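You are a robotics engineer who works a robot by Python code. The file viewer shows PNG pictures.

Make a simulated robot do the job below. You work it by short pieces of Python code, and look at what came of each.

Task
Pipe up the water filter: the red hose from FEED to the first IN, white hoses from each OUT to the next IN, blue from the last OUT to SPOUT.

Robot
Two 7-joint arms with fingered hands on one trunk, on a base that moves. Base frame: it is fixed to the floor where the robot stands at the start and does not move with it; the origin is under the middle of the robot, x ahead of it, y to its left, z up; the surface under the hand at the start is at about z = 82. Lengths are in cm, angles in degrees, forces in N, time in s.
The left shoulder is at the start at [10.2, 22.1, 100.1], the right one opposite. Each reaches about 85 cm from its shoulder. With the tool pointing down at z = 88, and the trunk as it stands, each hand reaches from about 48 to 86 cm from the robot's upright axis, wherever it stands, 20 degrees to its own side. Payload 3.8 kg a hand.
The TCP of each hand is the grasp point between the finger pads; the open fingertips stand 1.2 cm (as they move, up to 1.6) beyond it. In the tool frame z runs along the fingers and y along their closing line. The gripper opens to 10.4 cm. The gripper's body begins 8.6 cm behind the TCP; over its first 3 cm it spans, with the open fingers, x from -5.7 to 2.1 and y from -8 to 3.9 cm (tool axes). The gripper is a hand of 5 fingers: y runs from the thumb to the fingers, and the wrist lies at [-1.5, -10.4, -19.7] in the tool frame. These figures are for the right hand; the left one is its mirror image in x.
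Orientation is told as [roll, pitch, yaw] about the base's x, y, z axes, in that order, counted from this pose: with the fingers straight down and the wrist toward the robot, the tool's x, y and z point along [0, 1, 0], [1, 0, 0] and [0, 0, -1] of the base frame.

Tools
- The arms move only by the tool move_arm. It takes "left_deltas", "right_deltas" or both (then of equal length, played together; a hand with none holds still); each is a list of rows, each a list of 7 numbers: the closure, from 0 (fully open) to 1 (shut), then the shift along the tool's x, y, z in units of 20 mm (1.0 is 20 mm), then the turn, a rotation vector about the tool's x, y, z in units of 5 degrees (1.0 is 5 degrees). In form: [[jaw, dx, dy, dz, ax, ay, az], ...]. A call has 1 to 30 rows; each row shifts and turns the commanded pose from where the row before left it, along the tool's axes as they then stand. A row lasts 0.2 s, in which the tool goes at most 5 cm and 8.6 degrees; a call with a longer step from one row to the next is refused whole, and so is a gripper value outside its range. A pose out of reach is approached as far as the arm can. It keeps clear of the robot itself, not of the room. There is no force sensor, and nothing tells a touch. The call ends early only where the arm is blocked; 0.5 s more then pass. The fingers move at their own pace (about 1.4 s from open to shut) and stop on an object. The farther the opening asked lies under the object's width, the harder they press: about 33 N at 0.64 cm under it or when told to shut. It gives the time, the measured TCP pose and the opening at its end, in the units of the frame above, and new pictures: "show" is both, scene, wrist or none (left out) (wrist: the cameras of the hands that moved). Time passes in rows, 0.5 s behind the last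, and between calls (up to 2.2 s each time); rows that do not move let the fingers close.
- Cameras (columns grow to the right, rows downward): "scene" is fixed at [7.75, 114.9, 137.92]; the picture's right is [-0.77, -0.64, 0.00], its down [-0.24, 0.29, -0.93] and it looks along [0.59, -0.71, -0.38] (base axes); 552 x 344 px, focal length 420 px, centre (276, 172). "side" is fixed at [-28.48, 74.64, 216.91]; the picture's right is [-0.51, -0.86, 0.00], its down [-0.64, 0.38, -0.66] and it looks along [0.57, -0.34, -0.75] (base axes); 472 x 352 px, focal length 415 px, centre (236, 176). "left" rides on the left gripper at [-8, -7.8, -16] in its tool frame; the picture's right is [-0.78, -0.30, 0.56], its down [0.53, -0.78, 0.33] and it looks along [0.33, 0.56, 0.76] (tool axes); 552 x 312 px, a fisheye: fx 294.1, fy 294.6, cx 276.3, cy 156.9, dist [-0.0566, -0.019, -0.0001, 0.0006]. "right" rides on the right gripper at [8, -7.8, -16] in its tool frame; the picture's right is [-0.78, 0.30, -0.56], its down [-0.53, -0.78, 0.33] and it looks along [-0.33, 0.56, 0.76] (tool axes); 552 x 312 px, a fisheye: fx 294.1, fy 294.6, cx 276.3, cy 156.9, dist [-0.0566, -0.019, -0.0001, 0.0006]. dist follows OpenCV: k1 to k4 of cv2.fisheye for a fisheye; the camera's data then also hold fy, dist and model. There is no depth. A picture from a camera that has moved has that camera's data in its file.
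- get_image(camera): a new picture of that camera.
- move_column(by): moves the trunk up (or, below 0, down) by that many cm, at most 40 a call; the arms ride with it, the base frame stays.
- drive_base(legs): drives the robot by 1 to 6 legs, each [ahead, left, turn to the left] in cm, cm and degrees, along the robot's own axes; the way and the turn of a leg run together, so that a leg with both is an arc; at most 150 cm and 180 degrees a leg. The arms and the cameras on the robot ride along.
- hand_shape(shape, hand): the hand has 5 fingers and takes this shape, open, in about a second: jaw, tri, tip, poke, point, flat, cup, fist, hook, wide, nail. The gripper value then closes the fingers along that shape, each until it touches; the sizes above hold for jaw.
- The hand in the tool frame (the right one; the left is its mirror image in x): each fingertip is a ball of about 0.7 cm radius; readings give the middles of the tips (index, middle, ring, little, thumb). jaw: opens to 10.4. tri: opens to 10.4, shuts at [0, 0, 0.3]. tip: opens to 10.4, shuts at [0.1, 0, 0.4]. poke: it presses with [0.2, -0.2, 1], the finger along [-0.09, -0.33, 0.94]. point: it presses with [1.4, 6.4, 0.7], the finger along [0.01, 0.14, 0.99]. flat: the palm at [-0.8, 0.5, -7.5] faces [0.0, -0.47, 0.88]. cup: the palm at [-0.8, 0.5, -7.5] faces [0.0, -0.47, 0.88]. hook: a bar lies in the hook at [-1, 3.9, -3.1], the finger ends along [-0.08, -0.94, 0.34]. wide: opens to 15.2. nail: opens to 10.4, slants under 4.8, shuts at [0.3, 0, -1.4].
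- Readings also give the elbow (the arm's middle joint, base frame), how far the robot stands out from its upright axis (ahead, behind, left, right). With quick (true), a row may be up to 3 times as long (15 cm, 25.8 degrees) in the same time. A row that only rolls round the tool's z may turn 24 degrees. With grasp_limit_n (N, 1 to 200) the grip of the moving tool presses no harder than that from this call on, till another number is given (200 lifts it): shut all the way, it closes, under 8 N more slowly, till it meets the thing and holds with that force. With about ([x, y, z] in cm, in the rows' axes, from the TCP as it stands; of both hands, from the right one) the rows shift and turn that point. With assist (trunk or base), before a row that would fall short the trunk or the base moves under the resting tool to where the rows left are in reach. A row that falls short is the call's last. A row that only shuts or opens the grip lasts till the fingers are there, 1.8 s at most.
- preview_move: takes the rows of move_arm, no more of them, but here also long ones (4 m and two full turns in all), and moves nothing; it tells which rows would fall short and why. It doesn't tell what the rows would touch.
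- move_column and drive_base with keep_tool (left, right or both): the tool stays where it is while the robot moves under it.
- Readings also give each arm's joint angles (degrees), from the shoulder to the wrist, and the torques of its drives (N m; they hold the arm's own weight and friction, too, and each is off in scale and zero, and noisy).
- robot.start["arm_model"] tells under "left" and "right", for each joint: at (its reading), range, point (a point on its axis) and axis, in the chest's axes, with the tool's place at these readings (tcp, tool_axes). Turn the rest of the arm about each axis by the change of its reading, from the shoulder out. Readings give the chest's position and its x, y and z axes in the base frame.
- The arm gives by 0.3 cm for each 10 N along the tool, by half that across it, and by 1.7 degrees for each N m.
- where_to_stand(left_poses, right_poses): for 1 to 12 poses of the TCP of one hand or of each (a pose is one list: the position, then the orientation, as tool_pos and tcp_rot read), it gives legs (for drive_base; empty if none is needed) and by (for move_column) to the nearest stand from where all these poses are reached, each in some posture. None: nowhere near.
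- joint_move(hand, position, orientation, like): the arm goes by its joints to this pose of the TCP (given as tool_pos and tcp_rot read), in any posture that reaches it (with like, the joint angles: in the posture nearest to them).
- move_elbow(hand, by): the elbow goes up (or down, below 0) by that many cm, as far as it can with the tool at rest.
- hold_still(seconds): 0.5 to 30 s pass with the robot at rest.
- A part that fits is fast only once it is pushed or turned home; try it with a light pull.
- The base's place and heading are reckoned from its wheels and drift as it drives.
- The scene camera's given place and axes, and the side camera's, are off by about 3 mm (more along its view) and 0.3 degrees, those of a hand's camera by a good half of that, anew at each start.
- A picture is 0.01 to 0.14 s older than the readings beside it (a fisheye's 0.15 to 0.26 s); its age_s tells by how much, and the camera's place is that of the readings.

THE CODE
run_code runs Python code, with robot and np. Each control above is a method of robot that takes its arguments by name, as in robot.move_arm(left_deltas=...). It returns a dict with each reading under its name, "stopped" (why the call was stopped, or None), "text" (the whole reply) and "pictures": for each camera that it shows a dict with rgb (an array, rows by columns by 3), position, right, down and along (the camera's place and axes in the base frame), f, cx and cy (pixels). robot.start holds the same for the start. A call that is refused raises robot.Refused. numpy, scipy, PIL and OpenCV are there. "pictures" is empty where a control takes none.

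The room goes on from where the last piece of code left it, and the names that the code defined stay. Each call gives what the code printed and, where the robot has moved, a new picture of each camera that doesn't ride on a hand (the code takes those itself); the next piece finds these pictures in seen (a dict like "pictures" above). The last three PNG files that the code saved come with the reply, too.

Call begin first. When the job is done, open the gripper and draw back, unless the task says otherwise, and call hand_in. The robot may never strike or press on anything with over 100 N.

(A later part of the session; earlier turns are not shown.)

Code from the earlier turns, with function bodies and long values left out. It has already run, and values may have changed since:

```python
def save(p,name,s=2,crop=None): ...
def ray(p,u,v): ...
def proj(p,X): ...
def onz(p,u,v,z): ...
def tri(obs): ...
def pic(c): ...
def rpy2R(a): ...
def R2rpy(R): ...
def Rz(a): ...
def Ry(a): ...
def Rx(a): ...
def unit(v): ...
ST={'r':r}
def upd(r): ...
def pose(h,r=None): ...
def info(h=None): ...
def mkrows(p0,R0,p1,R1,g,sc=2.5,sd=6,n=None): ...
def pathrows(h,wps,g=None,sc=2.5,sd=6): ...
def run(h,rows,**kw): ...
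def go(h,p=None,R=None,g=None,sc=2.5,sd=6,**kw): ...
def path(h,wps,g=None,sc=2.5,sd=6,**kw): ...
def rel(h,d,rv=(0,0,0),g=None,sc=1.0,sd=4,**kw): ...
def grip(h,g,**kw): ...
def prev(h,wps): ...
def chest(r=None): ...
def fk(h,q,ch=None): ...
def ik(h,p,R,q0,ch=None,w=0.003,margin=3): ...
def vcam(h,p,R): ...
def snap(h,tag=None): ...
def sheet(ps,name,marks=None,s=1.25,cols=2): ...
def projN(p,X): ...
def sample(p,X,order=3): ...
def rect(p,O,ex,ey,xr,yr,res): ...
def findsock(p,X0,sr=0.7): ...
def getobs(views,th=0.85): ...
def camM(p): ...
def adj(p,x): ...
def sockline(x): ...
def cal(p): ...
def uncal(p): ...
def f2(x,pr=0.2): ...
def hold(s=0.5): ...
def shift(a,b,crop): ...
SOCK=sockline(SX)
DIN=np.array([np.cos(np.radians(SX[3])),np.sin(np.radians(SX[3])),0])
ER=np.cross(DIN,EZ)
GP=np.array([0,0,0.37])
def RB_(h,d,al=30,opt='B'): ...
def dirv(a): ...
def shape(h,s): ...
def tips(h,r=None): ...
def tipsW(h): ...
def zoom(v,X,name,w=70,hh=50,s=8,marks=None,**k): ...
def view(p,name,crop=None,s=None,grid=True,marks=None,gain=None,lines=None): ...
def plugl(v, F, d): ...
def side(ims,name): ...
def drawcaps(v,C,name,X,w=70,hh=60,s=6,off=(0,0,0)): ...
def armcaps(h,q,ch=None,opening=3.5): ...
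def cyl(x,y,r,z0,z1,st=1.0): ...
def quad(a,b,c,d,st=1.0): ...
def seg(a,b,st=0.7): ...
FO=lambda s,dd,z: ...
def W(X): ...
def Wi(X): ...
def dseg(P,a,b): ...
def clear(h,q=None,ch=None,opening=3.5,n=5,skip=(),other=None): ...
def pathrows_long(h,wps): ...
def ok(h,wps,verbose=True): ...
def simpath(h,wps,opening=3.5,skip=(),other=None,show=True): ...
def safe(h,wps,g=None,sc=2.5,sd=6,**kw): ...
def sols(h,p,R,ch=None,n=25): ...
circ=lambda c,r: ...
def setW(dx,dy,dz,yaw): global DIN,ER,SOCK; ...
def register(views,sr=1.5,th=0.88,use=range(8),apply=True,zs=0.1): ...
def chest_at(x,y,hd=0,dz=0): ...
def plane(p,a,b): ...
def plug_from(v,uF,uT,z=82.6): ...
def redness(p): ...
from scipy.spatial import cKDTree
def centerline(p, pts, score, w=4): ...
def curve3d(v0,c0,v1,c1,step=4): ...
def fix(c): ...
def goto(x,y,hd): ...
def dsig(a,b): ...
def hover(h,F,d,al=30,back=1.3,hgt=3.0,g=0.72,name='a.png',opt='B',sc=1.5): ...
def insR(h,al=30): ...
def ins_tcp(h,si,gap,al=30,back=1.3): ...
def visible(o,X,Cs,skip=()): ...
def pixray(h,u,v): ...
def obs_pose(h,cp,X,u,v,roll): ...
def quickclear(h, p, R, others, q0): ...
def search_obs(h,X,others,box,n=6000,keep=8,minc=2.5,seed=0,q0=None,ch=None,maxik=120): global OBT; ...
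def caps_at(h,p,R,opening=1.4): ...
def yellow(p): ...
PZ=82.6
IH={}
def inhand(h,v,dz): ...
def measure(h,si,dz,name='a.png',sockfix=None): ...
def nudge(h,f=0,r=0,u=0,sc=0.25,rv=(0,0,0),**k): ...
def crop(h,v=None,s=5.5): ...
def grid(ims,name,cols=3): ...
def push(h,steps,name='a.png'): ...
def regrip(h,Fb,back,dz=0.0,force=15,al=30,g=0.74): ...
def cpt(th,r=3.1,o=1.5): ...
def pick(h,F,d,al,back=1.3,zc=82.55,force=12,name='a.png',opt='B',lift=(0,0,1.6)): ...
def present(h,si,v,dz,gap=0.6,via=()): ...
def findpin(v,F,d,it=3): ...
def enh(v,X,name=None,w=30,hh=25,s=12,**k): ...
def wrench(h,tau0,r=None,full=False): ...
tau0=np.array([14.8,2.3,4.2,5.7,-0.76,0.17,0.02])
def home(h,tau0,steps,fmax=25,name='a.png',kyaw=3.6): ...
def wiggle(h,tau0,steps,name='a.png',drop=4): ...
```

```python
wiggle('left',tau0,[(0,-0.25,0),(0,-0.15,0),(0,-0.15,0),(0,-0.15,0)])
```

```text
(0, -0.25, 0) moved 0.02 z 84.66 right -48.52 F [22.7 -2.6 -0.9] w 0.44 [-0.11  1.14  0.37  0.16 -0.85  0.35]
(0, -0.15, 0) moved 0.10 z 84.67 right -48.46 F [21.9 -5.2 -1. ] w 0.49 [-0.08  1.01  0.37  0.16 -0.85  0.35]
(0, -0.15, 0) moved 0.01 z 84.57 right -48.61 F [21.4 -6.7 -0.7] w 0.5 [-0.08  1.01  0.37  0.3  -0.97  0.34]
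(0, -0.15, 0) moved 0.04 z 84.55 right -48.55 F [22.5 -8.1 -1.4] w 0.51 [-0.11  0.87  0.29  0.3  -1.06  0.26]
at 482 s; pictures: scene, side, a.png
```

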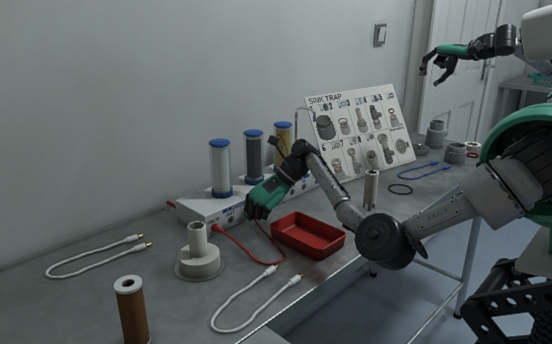

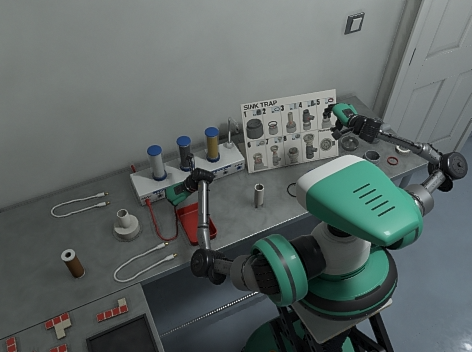

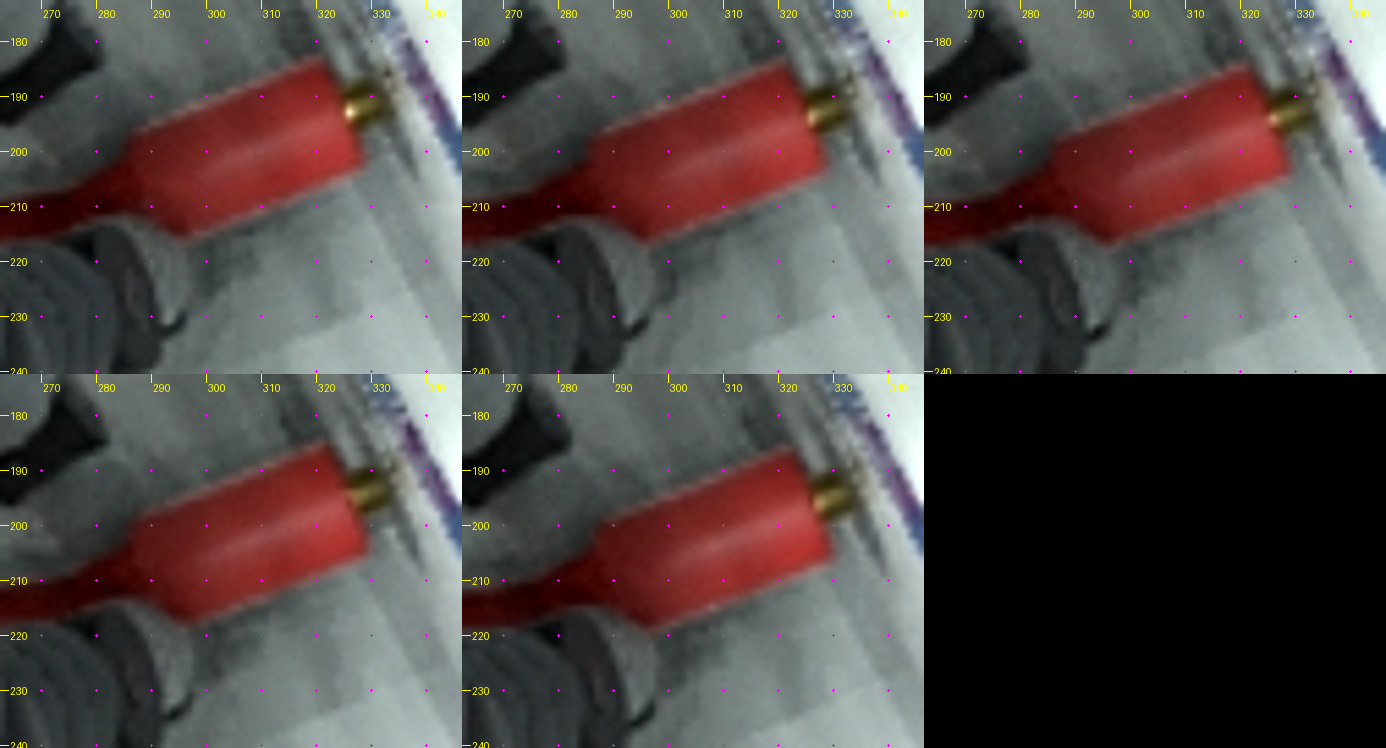

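```python
rr=dict(ST['r']); rr['left_joint angles']=[44.4,35.4,-21.9,84.6,0.6,-87.4,107.1]
for t in ([16.38,4.13,5.62,6.54,-0.92,1.81,0.21],[17.43,4.51,5.82,6.95,-1.05,2.71,0.33],[17.54,3.51,5.57,7.17,-0.89,2.7,0.31],[21.69,2.09,6.05,8.78,-1.17,5.26,0.66]):
    rr['left_joint torques']=t; print('FEED',wrench('left',np.array([13.6,5.38,5.26,5.59,-0.76,0.38,0.02]),rr))
wiggle('left',tau0,[(0,0.7,0),(0,0.2,0),(0,0.2,0),(0,-0.4,0),(0,0,0.3),(0,0,0.2),(0,0,-0.8),(0,0,-0.2)])
```

```text
FEED [6.84 0.3  1.04]
FEED [11.7  -0.33  0.91]
FEED [11.19  0.75  1.1 ]
FEED [23.92  0.76  2.18]
(0, 0.7, 0) moved 0.07 z 84.53 right -48.54 F [21.1  1.2 -0.9] w 0.51 [-0.03  0.96  0.46  0.24 -0.87  0.26]
(0, 0.2, 0) moved 0.02 z 84.57 right -48.51 F [20.5  3.1 -0.8] w 0.51 [-0.03  0.96  0.46  0.24 -0.87  0.26]
(0, 0.2, 0) moved 0.25 z 84.52 right -48.21 F [14.   4.6 -0.8] w 0.51 [-0.18  1.06  0.42  0.19 -0.92  0.35]
(0, -0.4, 0) moved 0.29 z 84.53 right -48.35 F [13.5 -0.4 -1. ] w 0.51 [-0.12  1.03  0.37  0.19 -0.92  0.35]
at 487 s; pictures: scene, side, a.png
```

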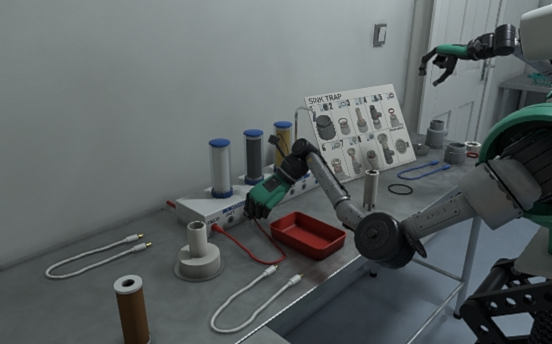

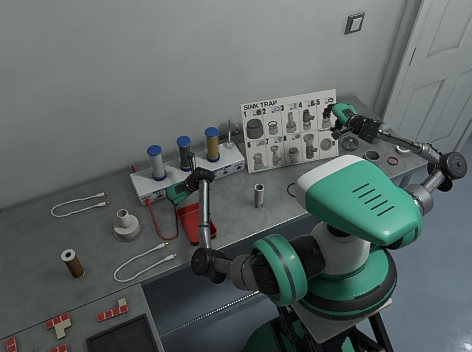

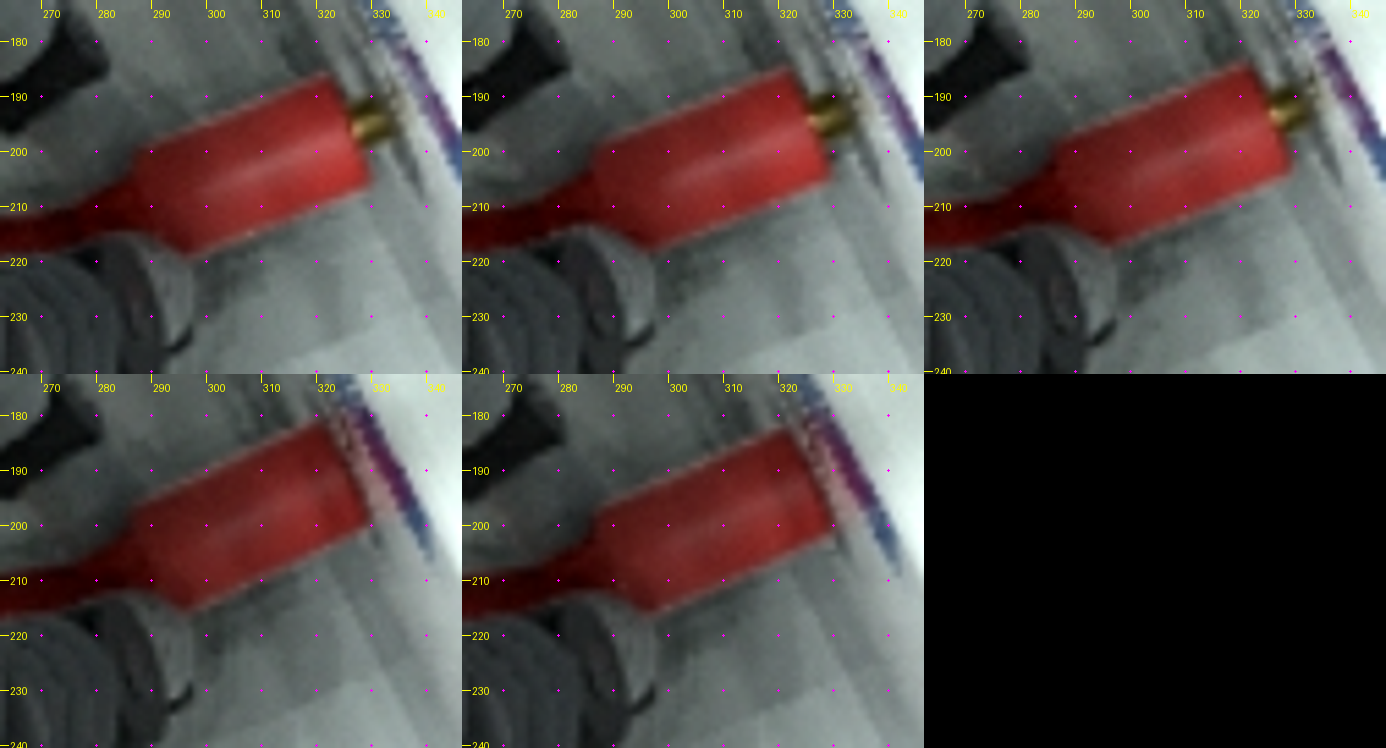

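```python
tot=home('left',tau0,[(0.25,0.1),0.25],fmax=30,kyaw=0,name='b.png')
def unload(h,tau0,target=0.0,n=6):
    for i in range(n):
        Fw=wrench(h,tau0)
        if abs(Fw[0]-target)<1.6: break
        nudge(h,float(np.clip((target-Fw[0])/23,-0.6,0.6)),float(np.clip(-Fw[1]/25,-0.15,0.15)),0); hold()
    print('F',wrench(h,tau0).round(1),'along',round(pose(h)[0]@DIN,2))
def release(h,tau0,pull=-5,name='a.png'):
    unload(h,tau0,0); i0=crop(h); unload(h,tau0,pull,3); i1=crop(h); unload(h,tau0,4,2); grip(h,0.76); nudge(h,-0.2,0,2.5,sc=0.8); hold(); grid([i0,i1,crop(h)],name)
release('left',tau0)
```

```text
cmd [0.25 0.1  0.   0.  ] moved 0.02 z 84.51 right -48.35 F [18.1  1.3 -2.2] yaw [-21.7, 0.0, 81.8] w 0.51 [-0.01  1.1   0.32  0.19 -0.92  0.35]
cmd [0.5 0.1 0.  0. ] moved 0.11 z 84.62 right -48.31 F [22.9  0.5 -1.1] yaw [-21.6, 0.0, 81.9] w 0.51 [-0.01  1.1   0.32  0.19 -0.92  0.35]
F [ 0.   0.2 -1.6] along 70.79
F [-4.  -0.2 -1.4] along 70.74
F [ 3.2 -0.2 -1.9] along 70.8
at 497 s; pictures: scene, side, b.png, a.png
```

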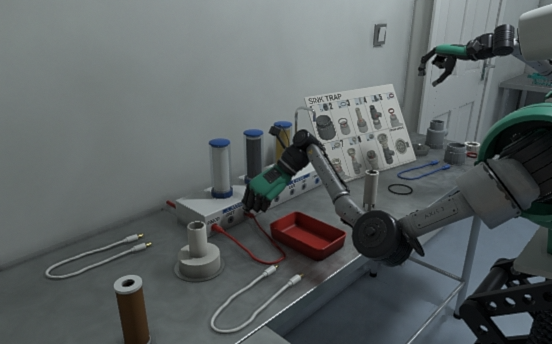

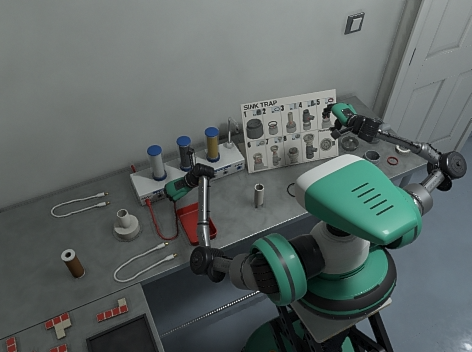

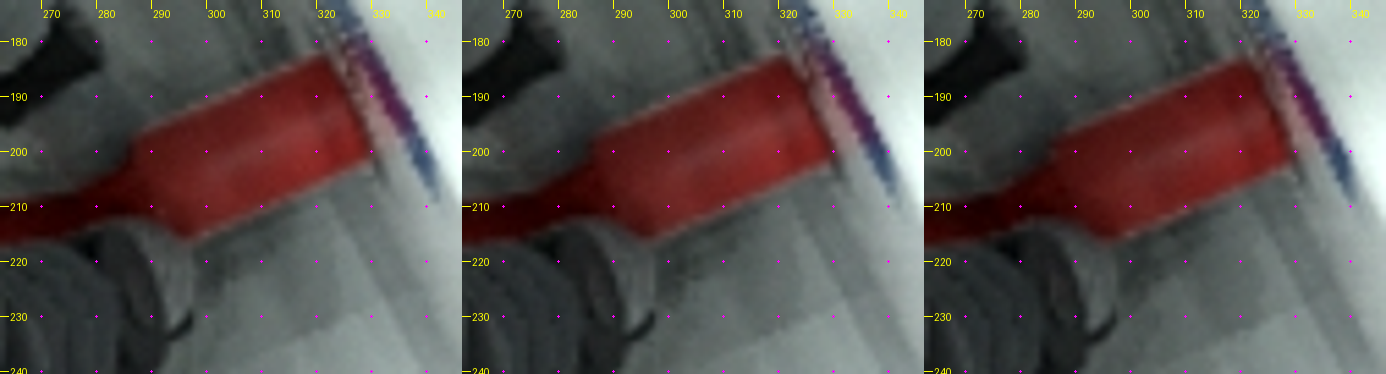

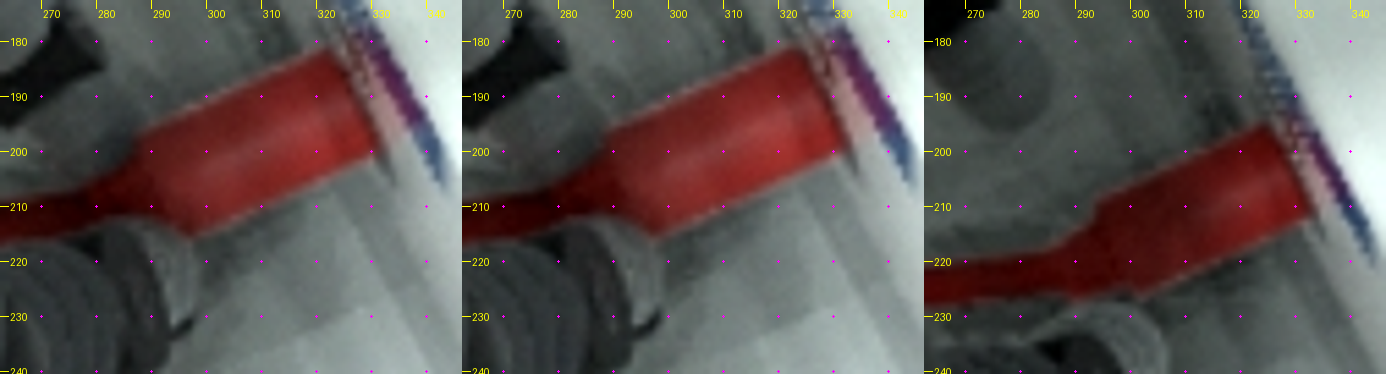

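```python
wps=[((70,46,96),RB_('left',dirv(-25),25)),((58,58,94),RB_('left',dirv(-85),20))]; simpath('left',wps); safe('left',wps); hold(); info('left')
v=cal(snap('left')); view(v,'a.png',None,2.5,marks=SOCK)
```

```text
[70. 46. 96.] q [  48.   39.  -19.  105.   13. -102.   89.] err 0.0 [(3.8, 'idx2', 'box'), (4.5, 'th2', 'box'), (5.7, 'curl', 'tray'), (7.2, 'th2', 'tray')]
[58. 58. 94.] q [ 11.  51.  31. 105.  68. -85.  12.] err 0.0 [(7.9, 'curl', 'fit'), (7.9, 'idx1', 'fit'), (8.2, 'idx2', 'fit'), (8.7, 'th2', 'tray')]
left pos [58.18, 58.03, 94.04] rot [-20.1, 0.0, 5.1] w 2.7 q [6.4, 55.6, 30.5, 104.6, 72.0, -80.6, 13.5] elb [17.76, 62.66, 97.0]
base [7.31, 15.82, -3.7] chest [9.18, 15.72, 113.03] t 501.6
at 502 s; pictures: scene, side, a.png
```

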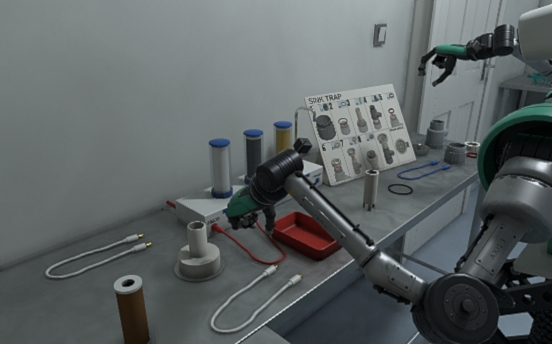

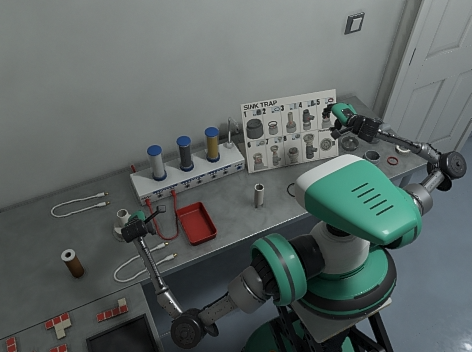

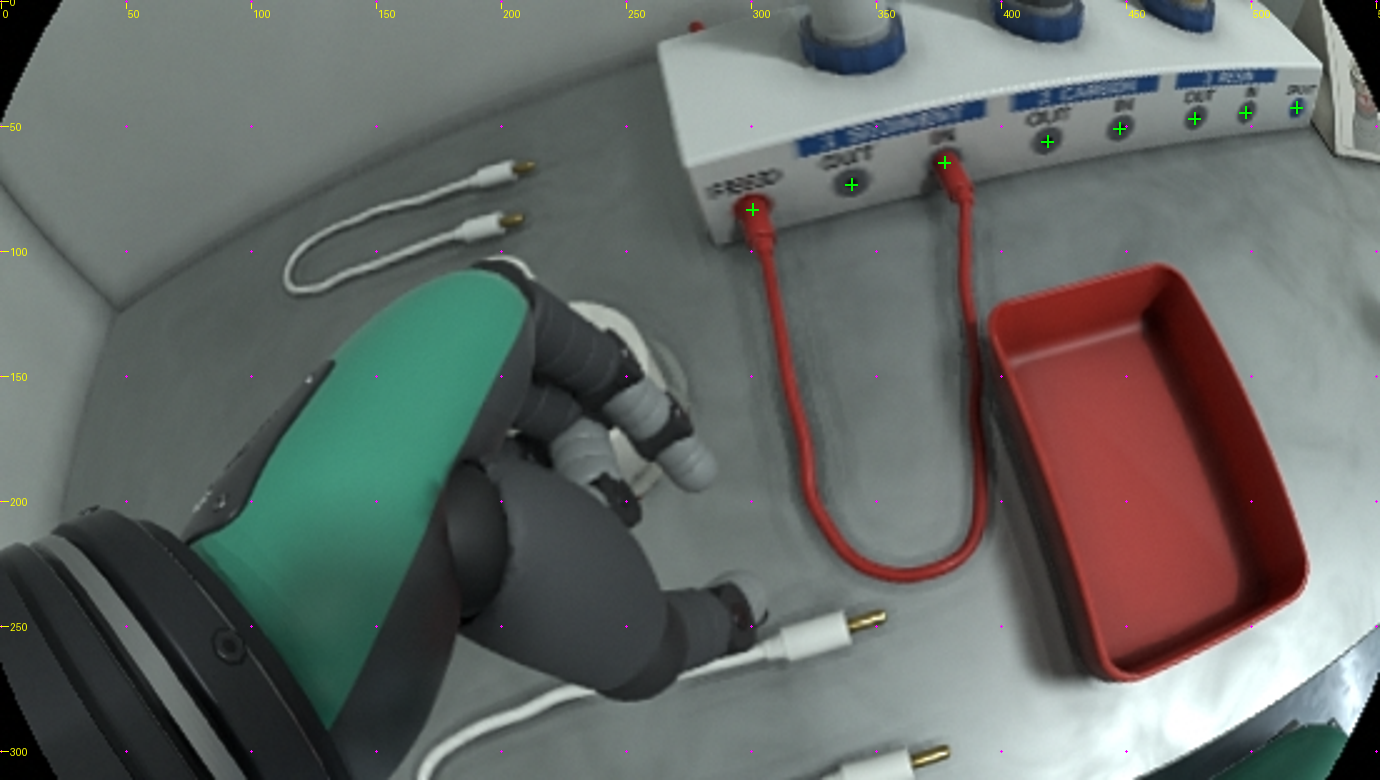

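```python
F=onz(v,337.5,251,PZ); B=onz(v,312,258.3,PZ); d=dsig(F,B); print(F,np.degrees(np.arctan2(d[1],d[0])),'red',[onz(v,*u,82.2) for u in [(325,200),(338,222),(360,230)]])
v=hover('left',F,d,al=30,back=1.3)
b,a=findpin(v,F,d); T=onz(v,*b,PZ); print(T-1.3*d,dsig(T,onz(v,*a,PZ)),d)
```

```text
[56.87 55.4  82.6 ] -91.74671011271708 red [array([62.8 , 55.03, 82.2 ]), array([59.94, 54.45, 82.2 ]), array([58.3 , 52.54, 82.2 ])]
[56.91 56.88 85.92] q [  3.  46.  30.  96.  79. -77.  -2.] err 0.0 [(4.5, 'curl', 'table'), (5.7, 'curl', 'fit'), (5.8, 'idx1', 'table'), (7.4, 'palm2', 'fit')]
[56.91 56.88 82.92] q [  3.  44.  28.  94.  78. -75.  -5.] err 0.0 [(1.5, 'curl', 'table'), (2.8, 'idx1', 'table'), (3.2, 'th1', 'table')]
[56.85 55.25 82.6 ] [-0.03 -1.    0.  ] [-0.03 -1.    0.  ]
at 504 s; pictures: scene, side, a.png
```

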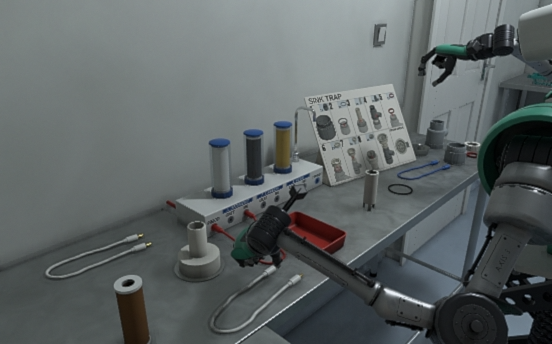

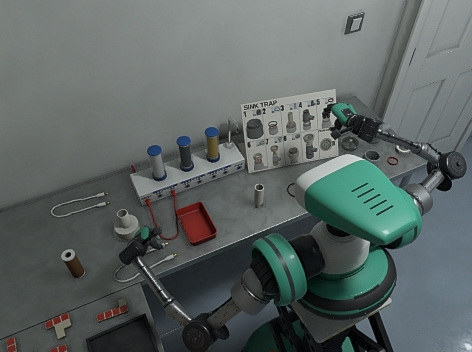

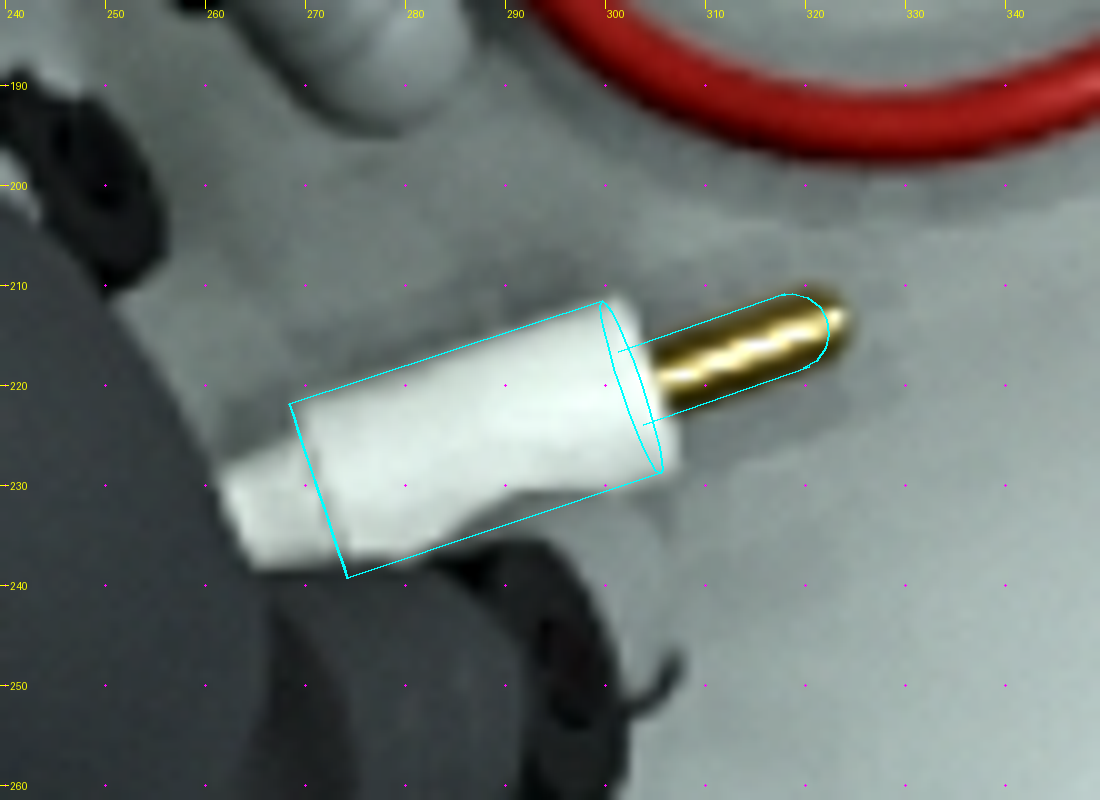

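```python
F=T-1.3*d
vv=pick('left',F,d,30,back=1.3,force=11,name='b.png',lift=(0,0,2.0)); DZ=0.6
T,dd,b,a=inhand('left',vv[2],DZ); print(IH['left'])
p,R=pose('left'); yaw0=np.degrees(np.arctan2(dd[1],dd[0])); Rat=lambda a:Rz(a-yaw0)@R
wps=[((58,55.5,88),Rat(-85)),((63,52,89),Rat(-50)),((69,49,89),Rat(-20)),((73.6,47.8,88),Rat(-4.6))]
simpath('left',wps+[((74.2,47.8,84.8),Rat(-4.6))],opening=1.4); safe('left',wps,sc=1.0,sd=5); hold(); v=cal(snap('left')); crop('left',v,8).save('a.png'); print(ST['r']['left_width'])
```

```text
tgt [56.9  56.74 82.87] at [56.9  56.73 83.24] tips [58.99 56.41 82.87 54.72 56.57 83.  ]
w 1.92 [-0.11  1.23  0.19 -0.15 -1.33  0.08] [56.89 56.66 83.12]
w 1.3 [-0.08  1.24  0.42 -0.14 -1.32  0.32] [56.88 56.84 84.88]
(array([-2.2 ,  0.  ,  1.98]), array([-0.86, -0.01,  0.5 ]))
[58.  55.5 88. ] q [  3.  45.  30. 103.  73. -75.  10.] err 0.0 [(6.4, 'curl', 'fit'), (6.6, 'curl', 'table'), (7.3, 'palm2', 'fit')]
[63. 52. 89.] q [ 10.  37.  17. 117.  32. -77.  57.] err 0.0 [(4.6, 'th2', 'tray'), (6.5, 'curl', 'fit'), (6.6, 'idx2', 'tray'), (6.9, 'curl', 'table')]
[69. 49. 89.] q [ 30.  26.  -3. 108.  -4. -92.  86.] err 0.0 [(2.9, 'th2', 'tray'), (5.2, 'idx2', 'tray'), (5.6, 'th1', 'tray')]
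[73.6 47.8 88. ] q [ 42.  19. -11.  91. -18. -96.  99.] err 0.0 [(3.4, 'th2', 'box'), (3.5, 'idx2', 'box'), (4.9, 'curl', 'tray')]
[74.2 47.8 84.8] q [ 41.  18. -12.  87. -18. -92. 101.] err 0.0 [(2.3, 'curl2', 'tray'), (2.8, 'th2', 'box'), (2.9, 'idx2', 'box')]
1.19
at 517 s; pictures: scene, side, b.png, a.png
```

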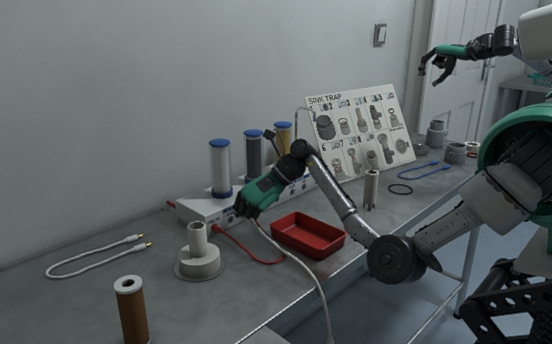

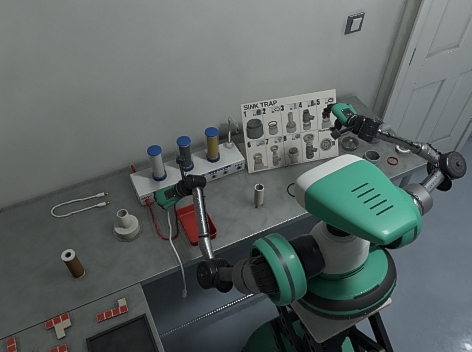

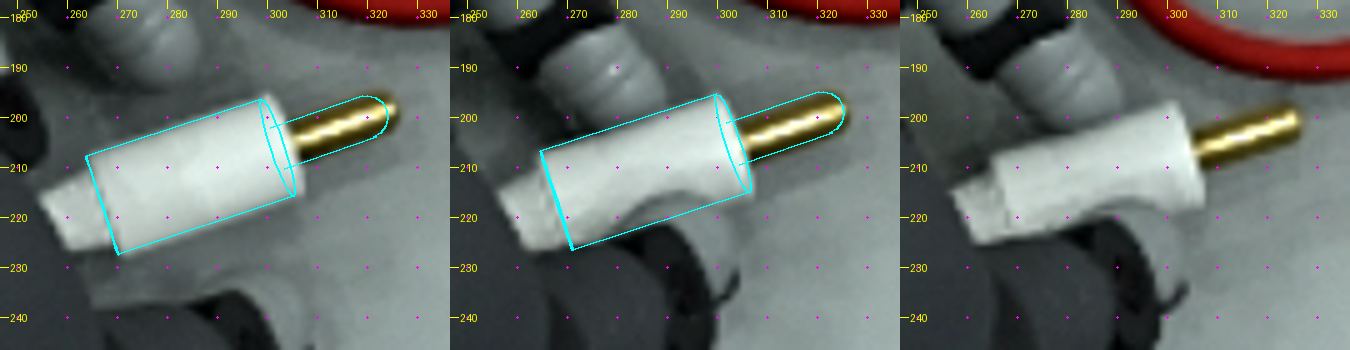

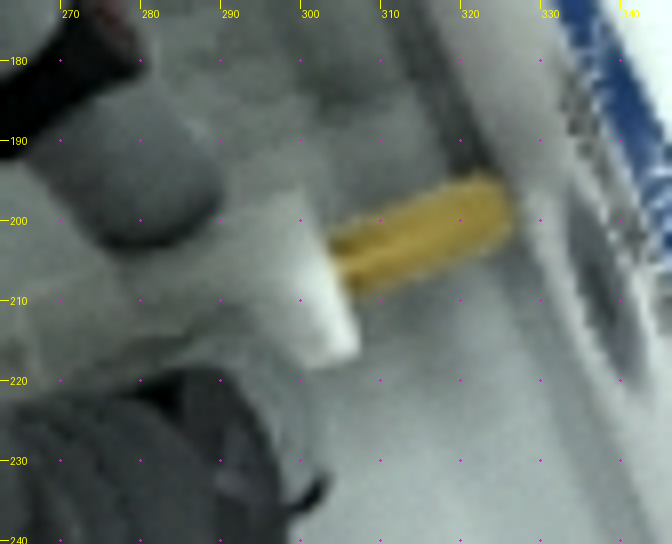

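```python
m=present('left',1,v,DZ); enh(m['v'],m['S']-DIN*1.2,'b.png',w=36,hh=26,s=11,marks=[m['S']]); info('left'); tau0=np.array(ST['r']['left_joint torques'])
vr=cal(snap('right')); print(proj(vr,m['S']))
```

```text
yaw -3.1 (array([-2.17,  0.1 ,  1.96]), array([-0.86,  0.05,  0.5 ]))
tip gap 0.81 right 0.08 up -0.03 yaw -0.1 sockscore 0.89 [0.17 0.07 0.  ] w 1.19 pin px [322.47 199.29] [304.93 206.03]
left pos [74.05, 47.94, 84.77] rot [-30.1, -0.4, 83.0] w 1.19 q [40.7, 23.4, -15.4, 88.8, -12.2, -91.1, 102.3] elb [31.58, 47.2, 90.51]
base [7.31, 15.82, -3.7] chest [9.18, 15.81, 112.98] t 522.0
[-36.69  81.37]
at 522 s; pictures: scene, side, a.png, b.png
```

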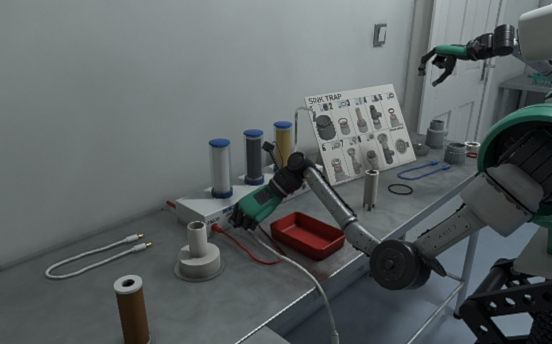

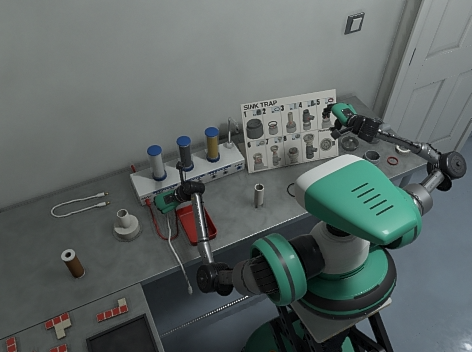

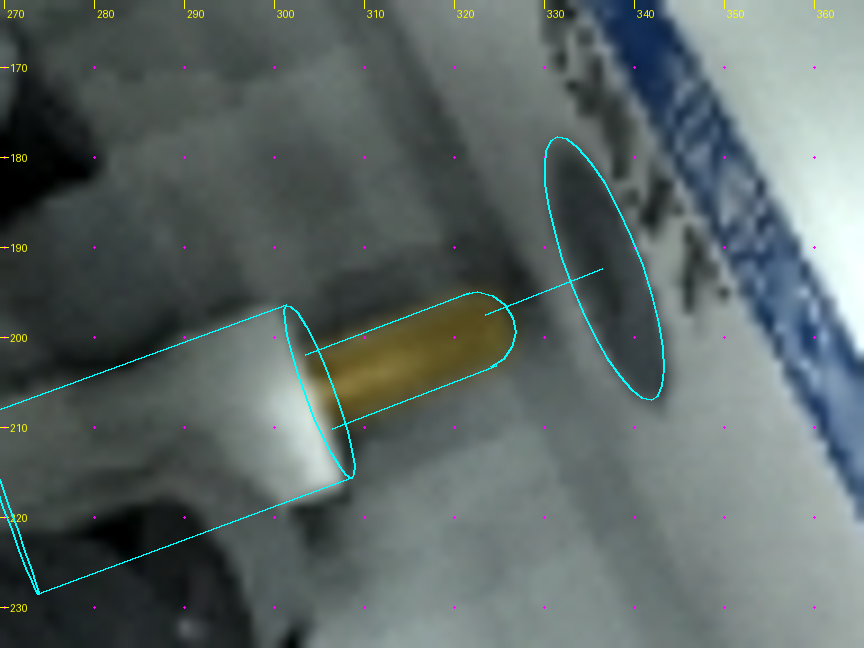

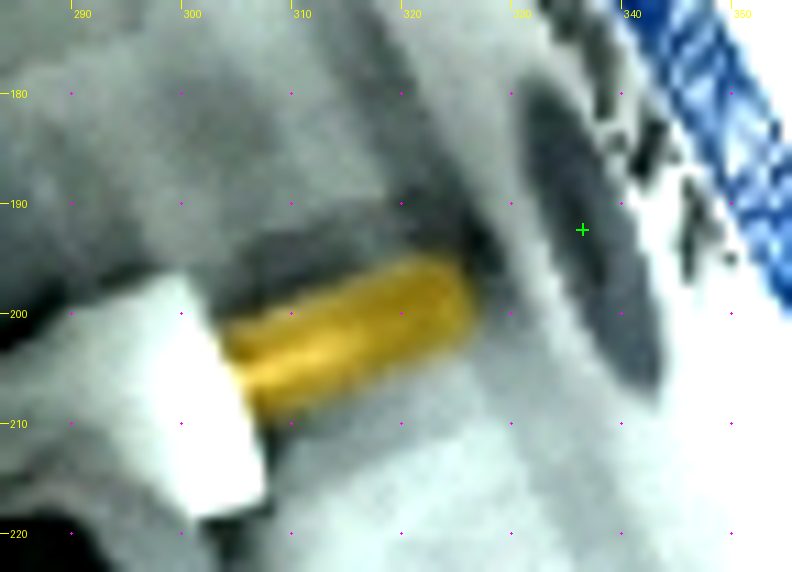

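```python
def feed(h,tau0,steps,fmax=7.5,name='a.png'):
    ims=[]; a0=pose(h)[0]@DIN
    for st in steps:
        nudge(h,*np.atleast_1d(st),sc=0.25); hold(0.5); r=ST['r']; p=pose(h)[0]; Fw=wrench(h,tau0)
        print(st,f'moved {p@DIN-a0:.2f} z {p[2]:.2f} right {p@ER:.2f} F',Fw.round(1),'w',r[h+'_width'],tips(h)[[0,4]].ravel()); ims.append(crop(h))
        if Fw[0]>fmax: break
    grid(ims[-6:],name)
feed('left',tau0,[(0.6,-0.1,-0.08),0.3,0.3,0.3,0.3,0.3],fmax=6.5)
```

```text
(0.6, -0.1, -0.08) moved 0.72 z 84.74 right -53.83 F [-0.   0.2  0.1] w 1.19 [-0.08  1.24  0.42 -0.13 -1.25  0.27]
0.3 moved 0.98 z 84.79 right -53.78 F [ 0.1 -0.1 -0.2] w 1.19 [-0.08  1.24  0.42 -0.13 -1.25  0.27]
0.3 moved 1.31 z 84.66 right -53.82 F [ 1.8 -0.1 -0.5] w 1.01 [-0.08  1.24  0.42 -0.07 -1.07  0.25]
0.3 moved 1.45 z 84.70 right -53.86 F [-0.3 -0.1 -0. ] w 0.02 [-0.16  0.48  0.39  0.01 -0.68  0.21]
0.3 moved 1.97 z 84.76 right -53.77 F [-0.4  0.1  0.2] w 0.02 [-0.29 -0.11  0.31  0.68 -0.12  0.16]
0.3 moved 2.31 z 84.72 right -53.98 F [-0.3  0.   0.1] w 0.02 [-0.29 -0.11  0.31  0.68 -0.12  0.16]
at 533 s; pictures: scene, side, a.png
```

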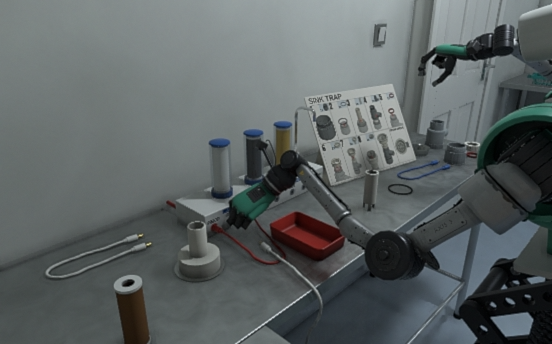

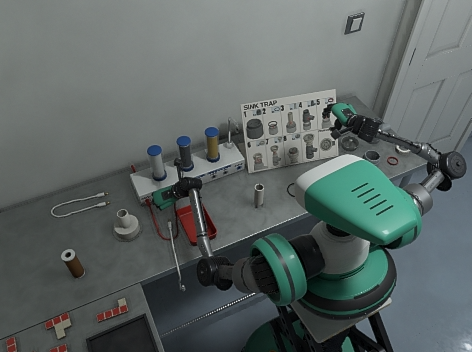

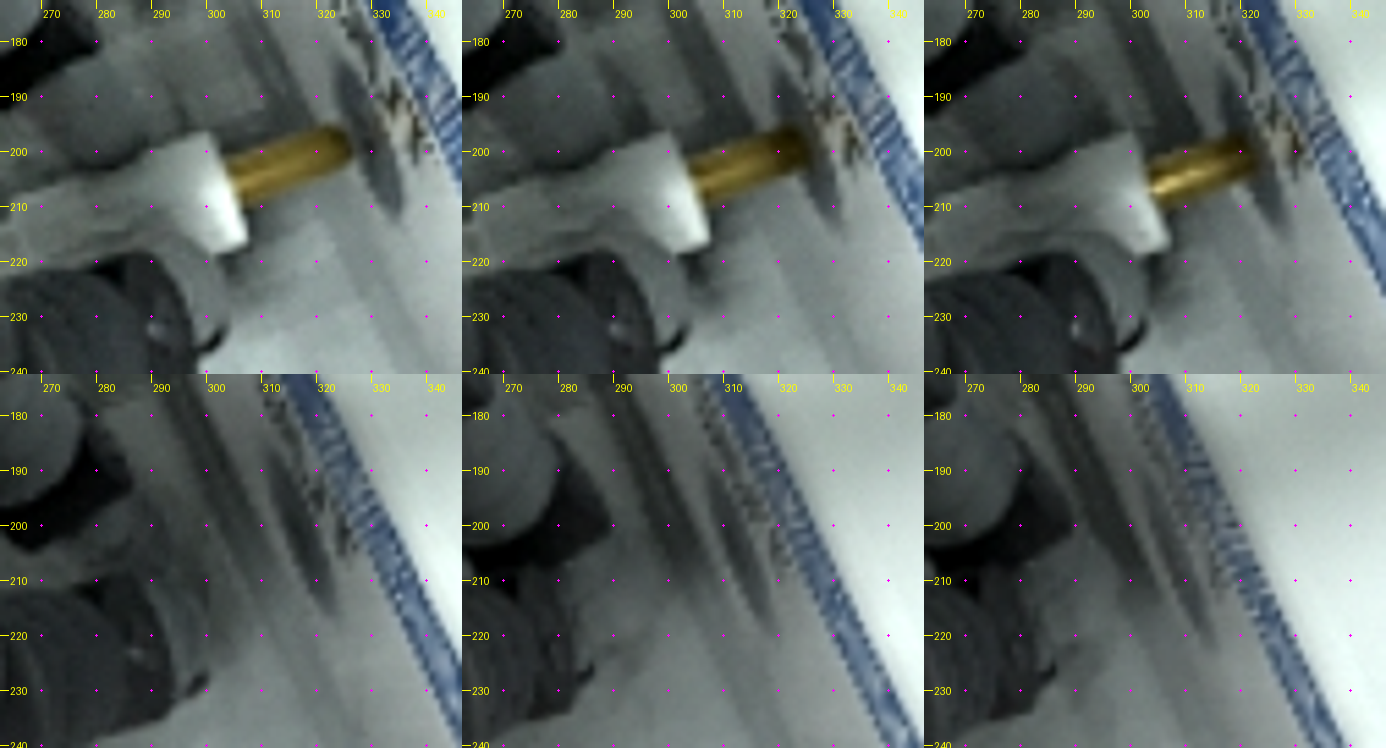

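```python
S=fix('scene');D=fix('side'); side([view(S,None,(235,215,345,344),6,gain=1),view(D,None,(145,205,215,305),8,gain=1)],'a.png')
print(onz(S,264,243.5,82.6),onz(D,170,222,82.6))
```

```text
[65.04 48.91 82.6 ] [64.82 49.03 82.6 ]
at 536 s; pictures: a.png
```

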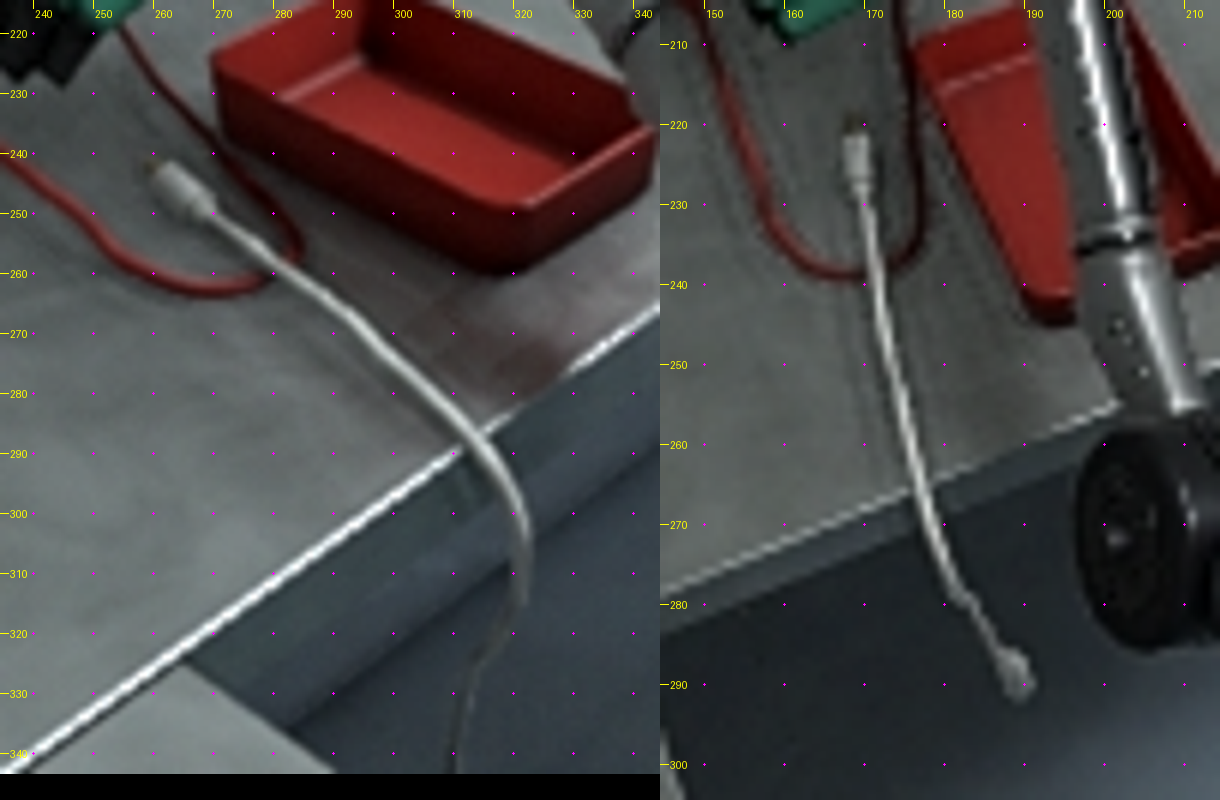

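```python
nudge('left',-1.5,0,5,sc=1.2); shape('left','tri'); grip('left',0.6)
for opt,dd,al in (('A',dirv(-4),0),('A',dirv(-4),15),('B',dirv(-4),0)):
    R=RB_('left',dd,al,opt); q,e=ik('left',np.array([43.5,51.5,79.5]),R,np.array([0,55,30,105,72,-80,13.])); print(opt,al,q.round(),round(e,1),fk('left',q)[2][3].round())
wps=[((66,52,99),RB_('left',dirv(-30),20)),((54,58,98),rpy2R((0,10,0)))]; simpath('left',wps); safe('left',wps); hold(); info('left')
v=cal(snap('left')); HV=[v]; view(v,'a.png',None,2.5)
```

```text
A 0 [  -8.   50.   24.  107.   91. -100.  -84.] 0.0 [13. 61. 94.]
A 15 [-18.  41.  35. 115.  89. -93. -95.] 0.0 [ 8. 59. 93.]
B 0 [  10.   74.  -23.  134.   37. -112.  134.] 0.0 [ 19.  65. 103.]
[66. 52. 99.] q [  43.   37.   -1.  110.   12. -108.   68.] err 0.0 [(5.5, 'idx2', 'box'), (6.0, 'th2', 'box'), (7.0, 'th2', 'tray'), (8.5, 'idx1', 'fit')]
[54. 58. 98.] q [  26.   50.   23.  112.   53. -111.    6.] err 0.0 [(9.9, 'idx2', 'fit'), (10.6, 'idx1', 'fit'), (11.6, 'curl', 'fit')]
left pos [53.99, 57.87, 97.98] rot [-0.1, 10.1, 0.3] w 4.08 q [17.4, 61.9, 23.0, 111.6, 64.0, -101.0, 12.4] elb [20.57, 63.44, 100.35]
base [7.31, 15.82, -3.7] chest [9.1, 15.74, 113.09] t 547.5
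at 547 s; pictures: scene, side, a.png
```

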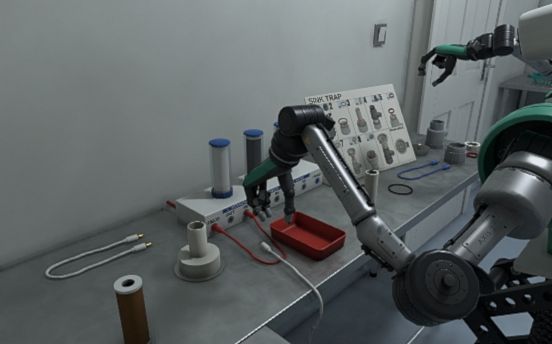

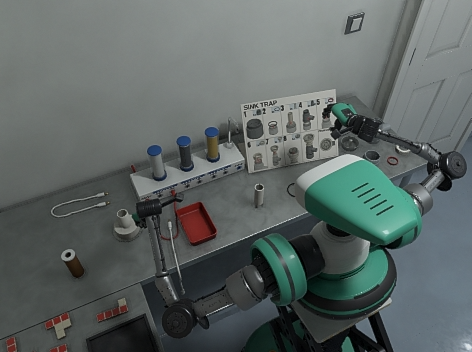

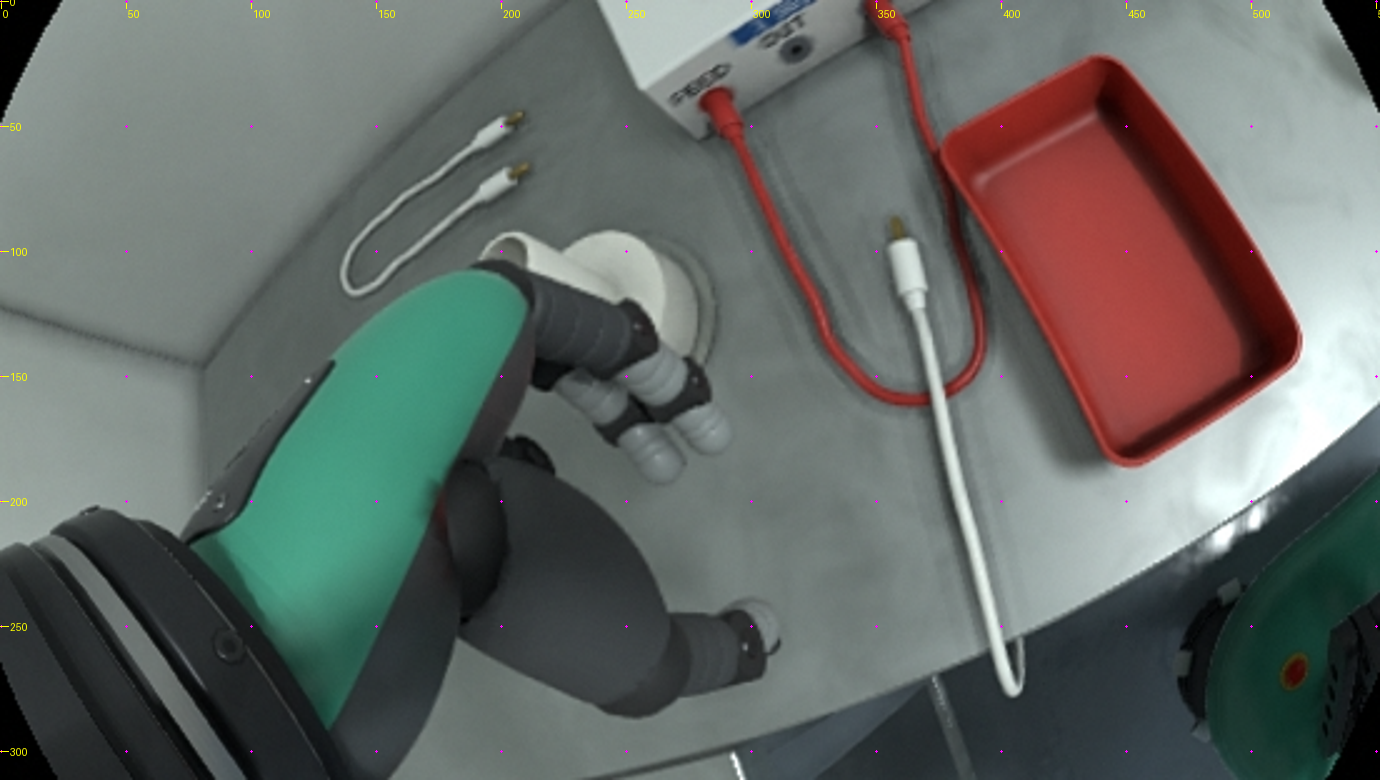

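```python
S=fix('scene')
cl=np.array([(367,124),(374,160),(385,205),(395,245),(400,262),(403,274),(405,276.5),(407.3,272),(407,256)],float)
dense=np.concatenate([np.linspace(cl[i],cl[i+1],40) for i in range(len(cl)-1)]); tr=cKDTree(dense); XS=[]
for u in [(268,250),(280,259),(295,269),(305,278),(314,287),(319,294),(322,303),(322,312),(319,319),(314,326)]:
    o,dd=ray(S,*u); ts=np.linspace(80,115,700); P=o+ts[:,None]*dd; e=tr.query(projN(v,P))[0]; i=np.argmin(e); XS.append(P[i]); print(u,P[i],round(e[i],1))
print('edge',onz(v,350,279,82),onz(v,450,234,82),'plug',onz(v,360.5,97,82.7),onz(v,363.5,114,82.7))
```

```text
(268, 250) [62.19 50.72 82.82] 3.5
(280, 259) [57.42 52.06 83.07] 0.1
(295, 269) [52.1  53.41 83.51] 0.2
(305, 278) [48.83 54.19 83.15] 0.1
(314, 287) [46.12 54.71 82.48] 0.1
(319, 294) [44.97 54.46 81.13] 0.1
(322, 303) [43.73 55.1  79.88] 2.4
(322, 312) [43.43 55.39 77.91] 2.4
(319, 319) [43.75 55.9  76.24] 0.0
(314, 326) [44.78 56.08 73.91] 0.1
edge [47.03 60.88 82.  ] [45.97 48.34 82.  ] plug [65.22 49.35 82.7 ] [63.15 50.21 82.7 ]
at 547 s; pictures: none, as the robot has not moved
```

```python
H=np.array([49.3,54.1,83.2]); dH=unit([3.27,-0.78,0]); RH=RB_('left',dH,0,'A'); grip('left',0.66)
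wps=[((51,56,95),rpy2R((0,0,-50))),(H+[0,0,4],RH)]; simpath('left',wps+[(H+[0,0,0],RH)]); safe('left',wps); hold(); info('left')
v=cal(snap('left')); HV.append(v); zoom(v,H,'a.png',90,65,7,lines=[XS],marks=[H,*[np.r_[t[:2],82.8] for t in tipsW('left')[[0,1,4]]]],gain=1)
```

```text
[51. 56. 95.] q [  11.   51.   34.  108.   84. -103.  -40.] err 0.0 [(10.1, 'elbow', 'table'), (10.7, 'idx2', 'tray'), (12.7, 'idx1', 'tray'), (13.2, 'th2', 'tray')]
[49.3 54.1 87.2] q [  19.   58.    9.   93.   97. -112.  -88.] err 0.0 [(4.1, 'idx2', 'tray'), (5.0, 'idx1', 'tray'), (5.6, 'curl', 'tray'), (12.2, 'th2', 'tray')]
[49.3 54.1 83.2] q [  16.   56.    7.   91.   94. -109.  -92.] err 0.0 [(2.8, 'idx1', 'tray'), (3.1, 'curl', 'tray'), (3.1, 'idx2', 'tray')]
left pos [49.49, 53.95, 87.22] rot [0.0, 0.1, -103.3] w 3.5 q [17.1, 70.4, 0.2, 93.0, 108.1, -100.9, -90.2] elb [20.54, 64.86, 102.94]
base [7.31, 15.82, -3.7] chest [9.12, 15.74, 113.05] t 552.8
at 553 s; pictures: scene, side, a.png
```

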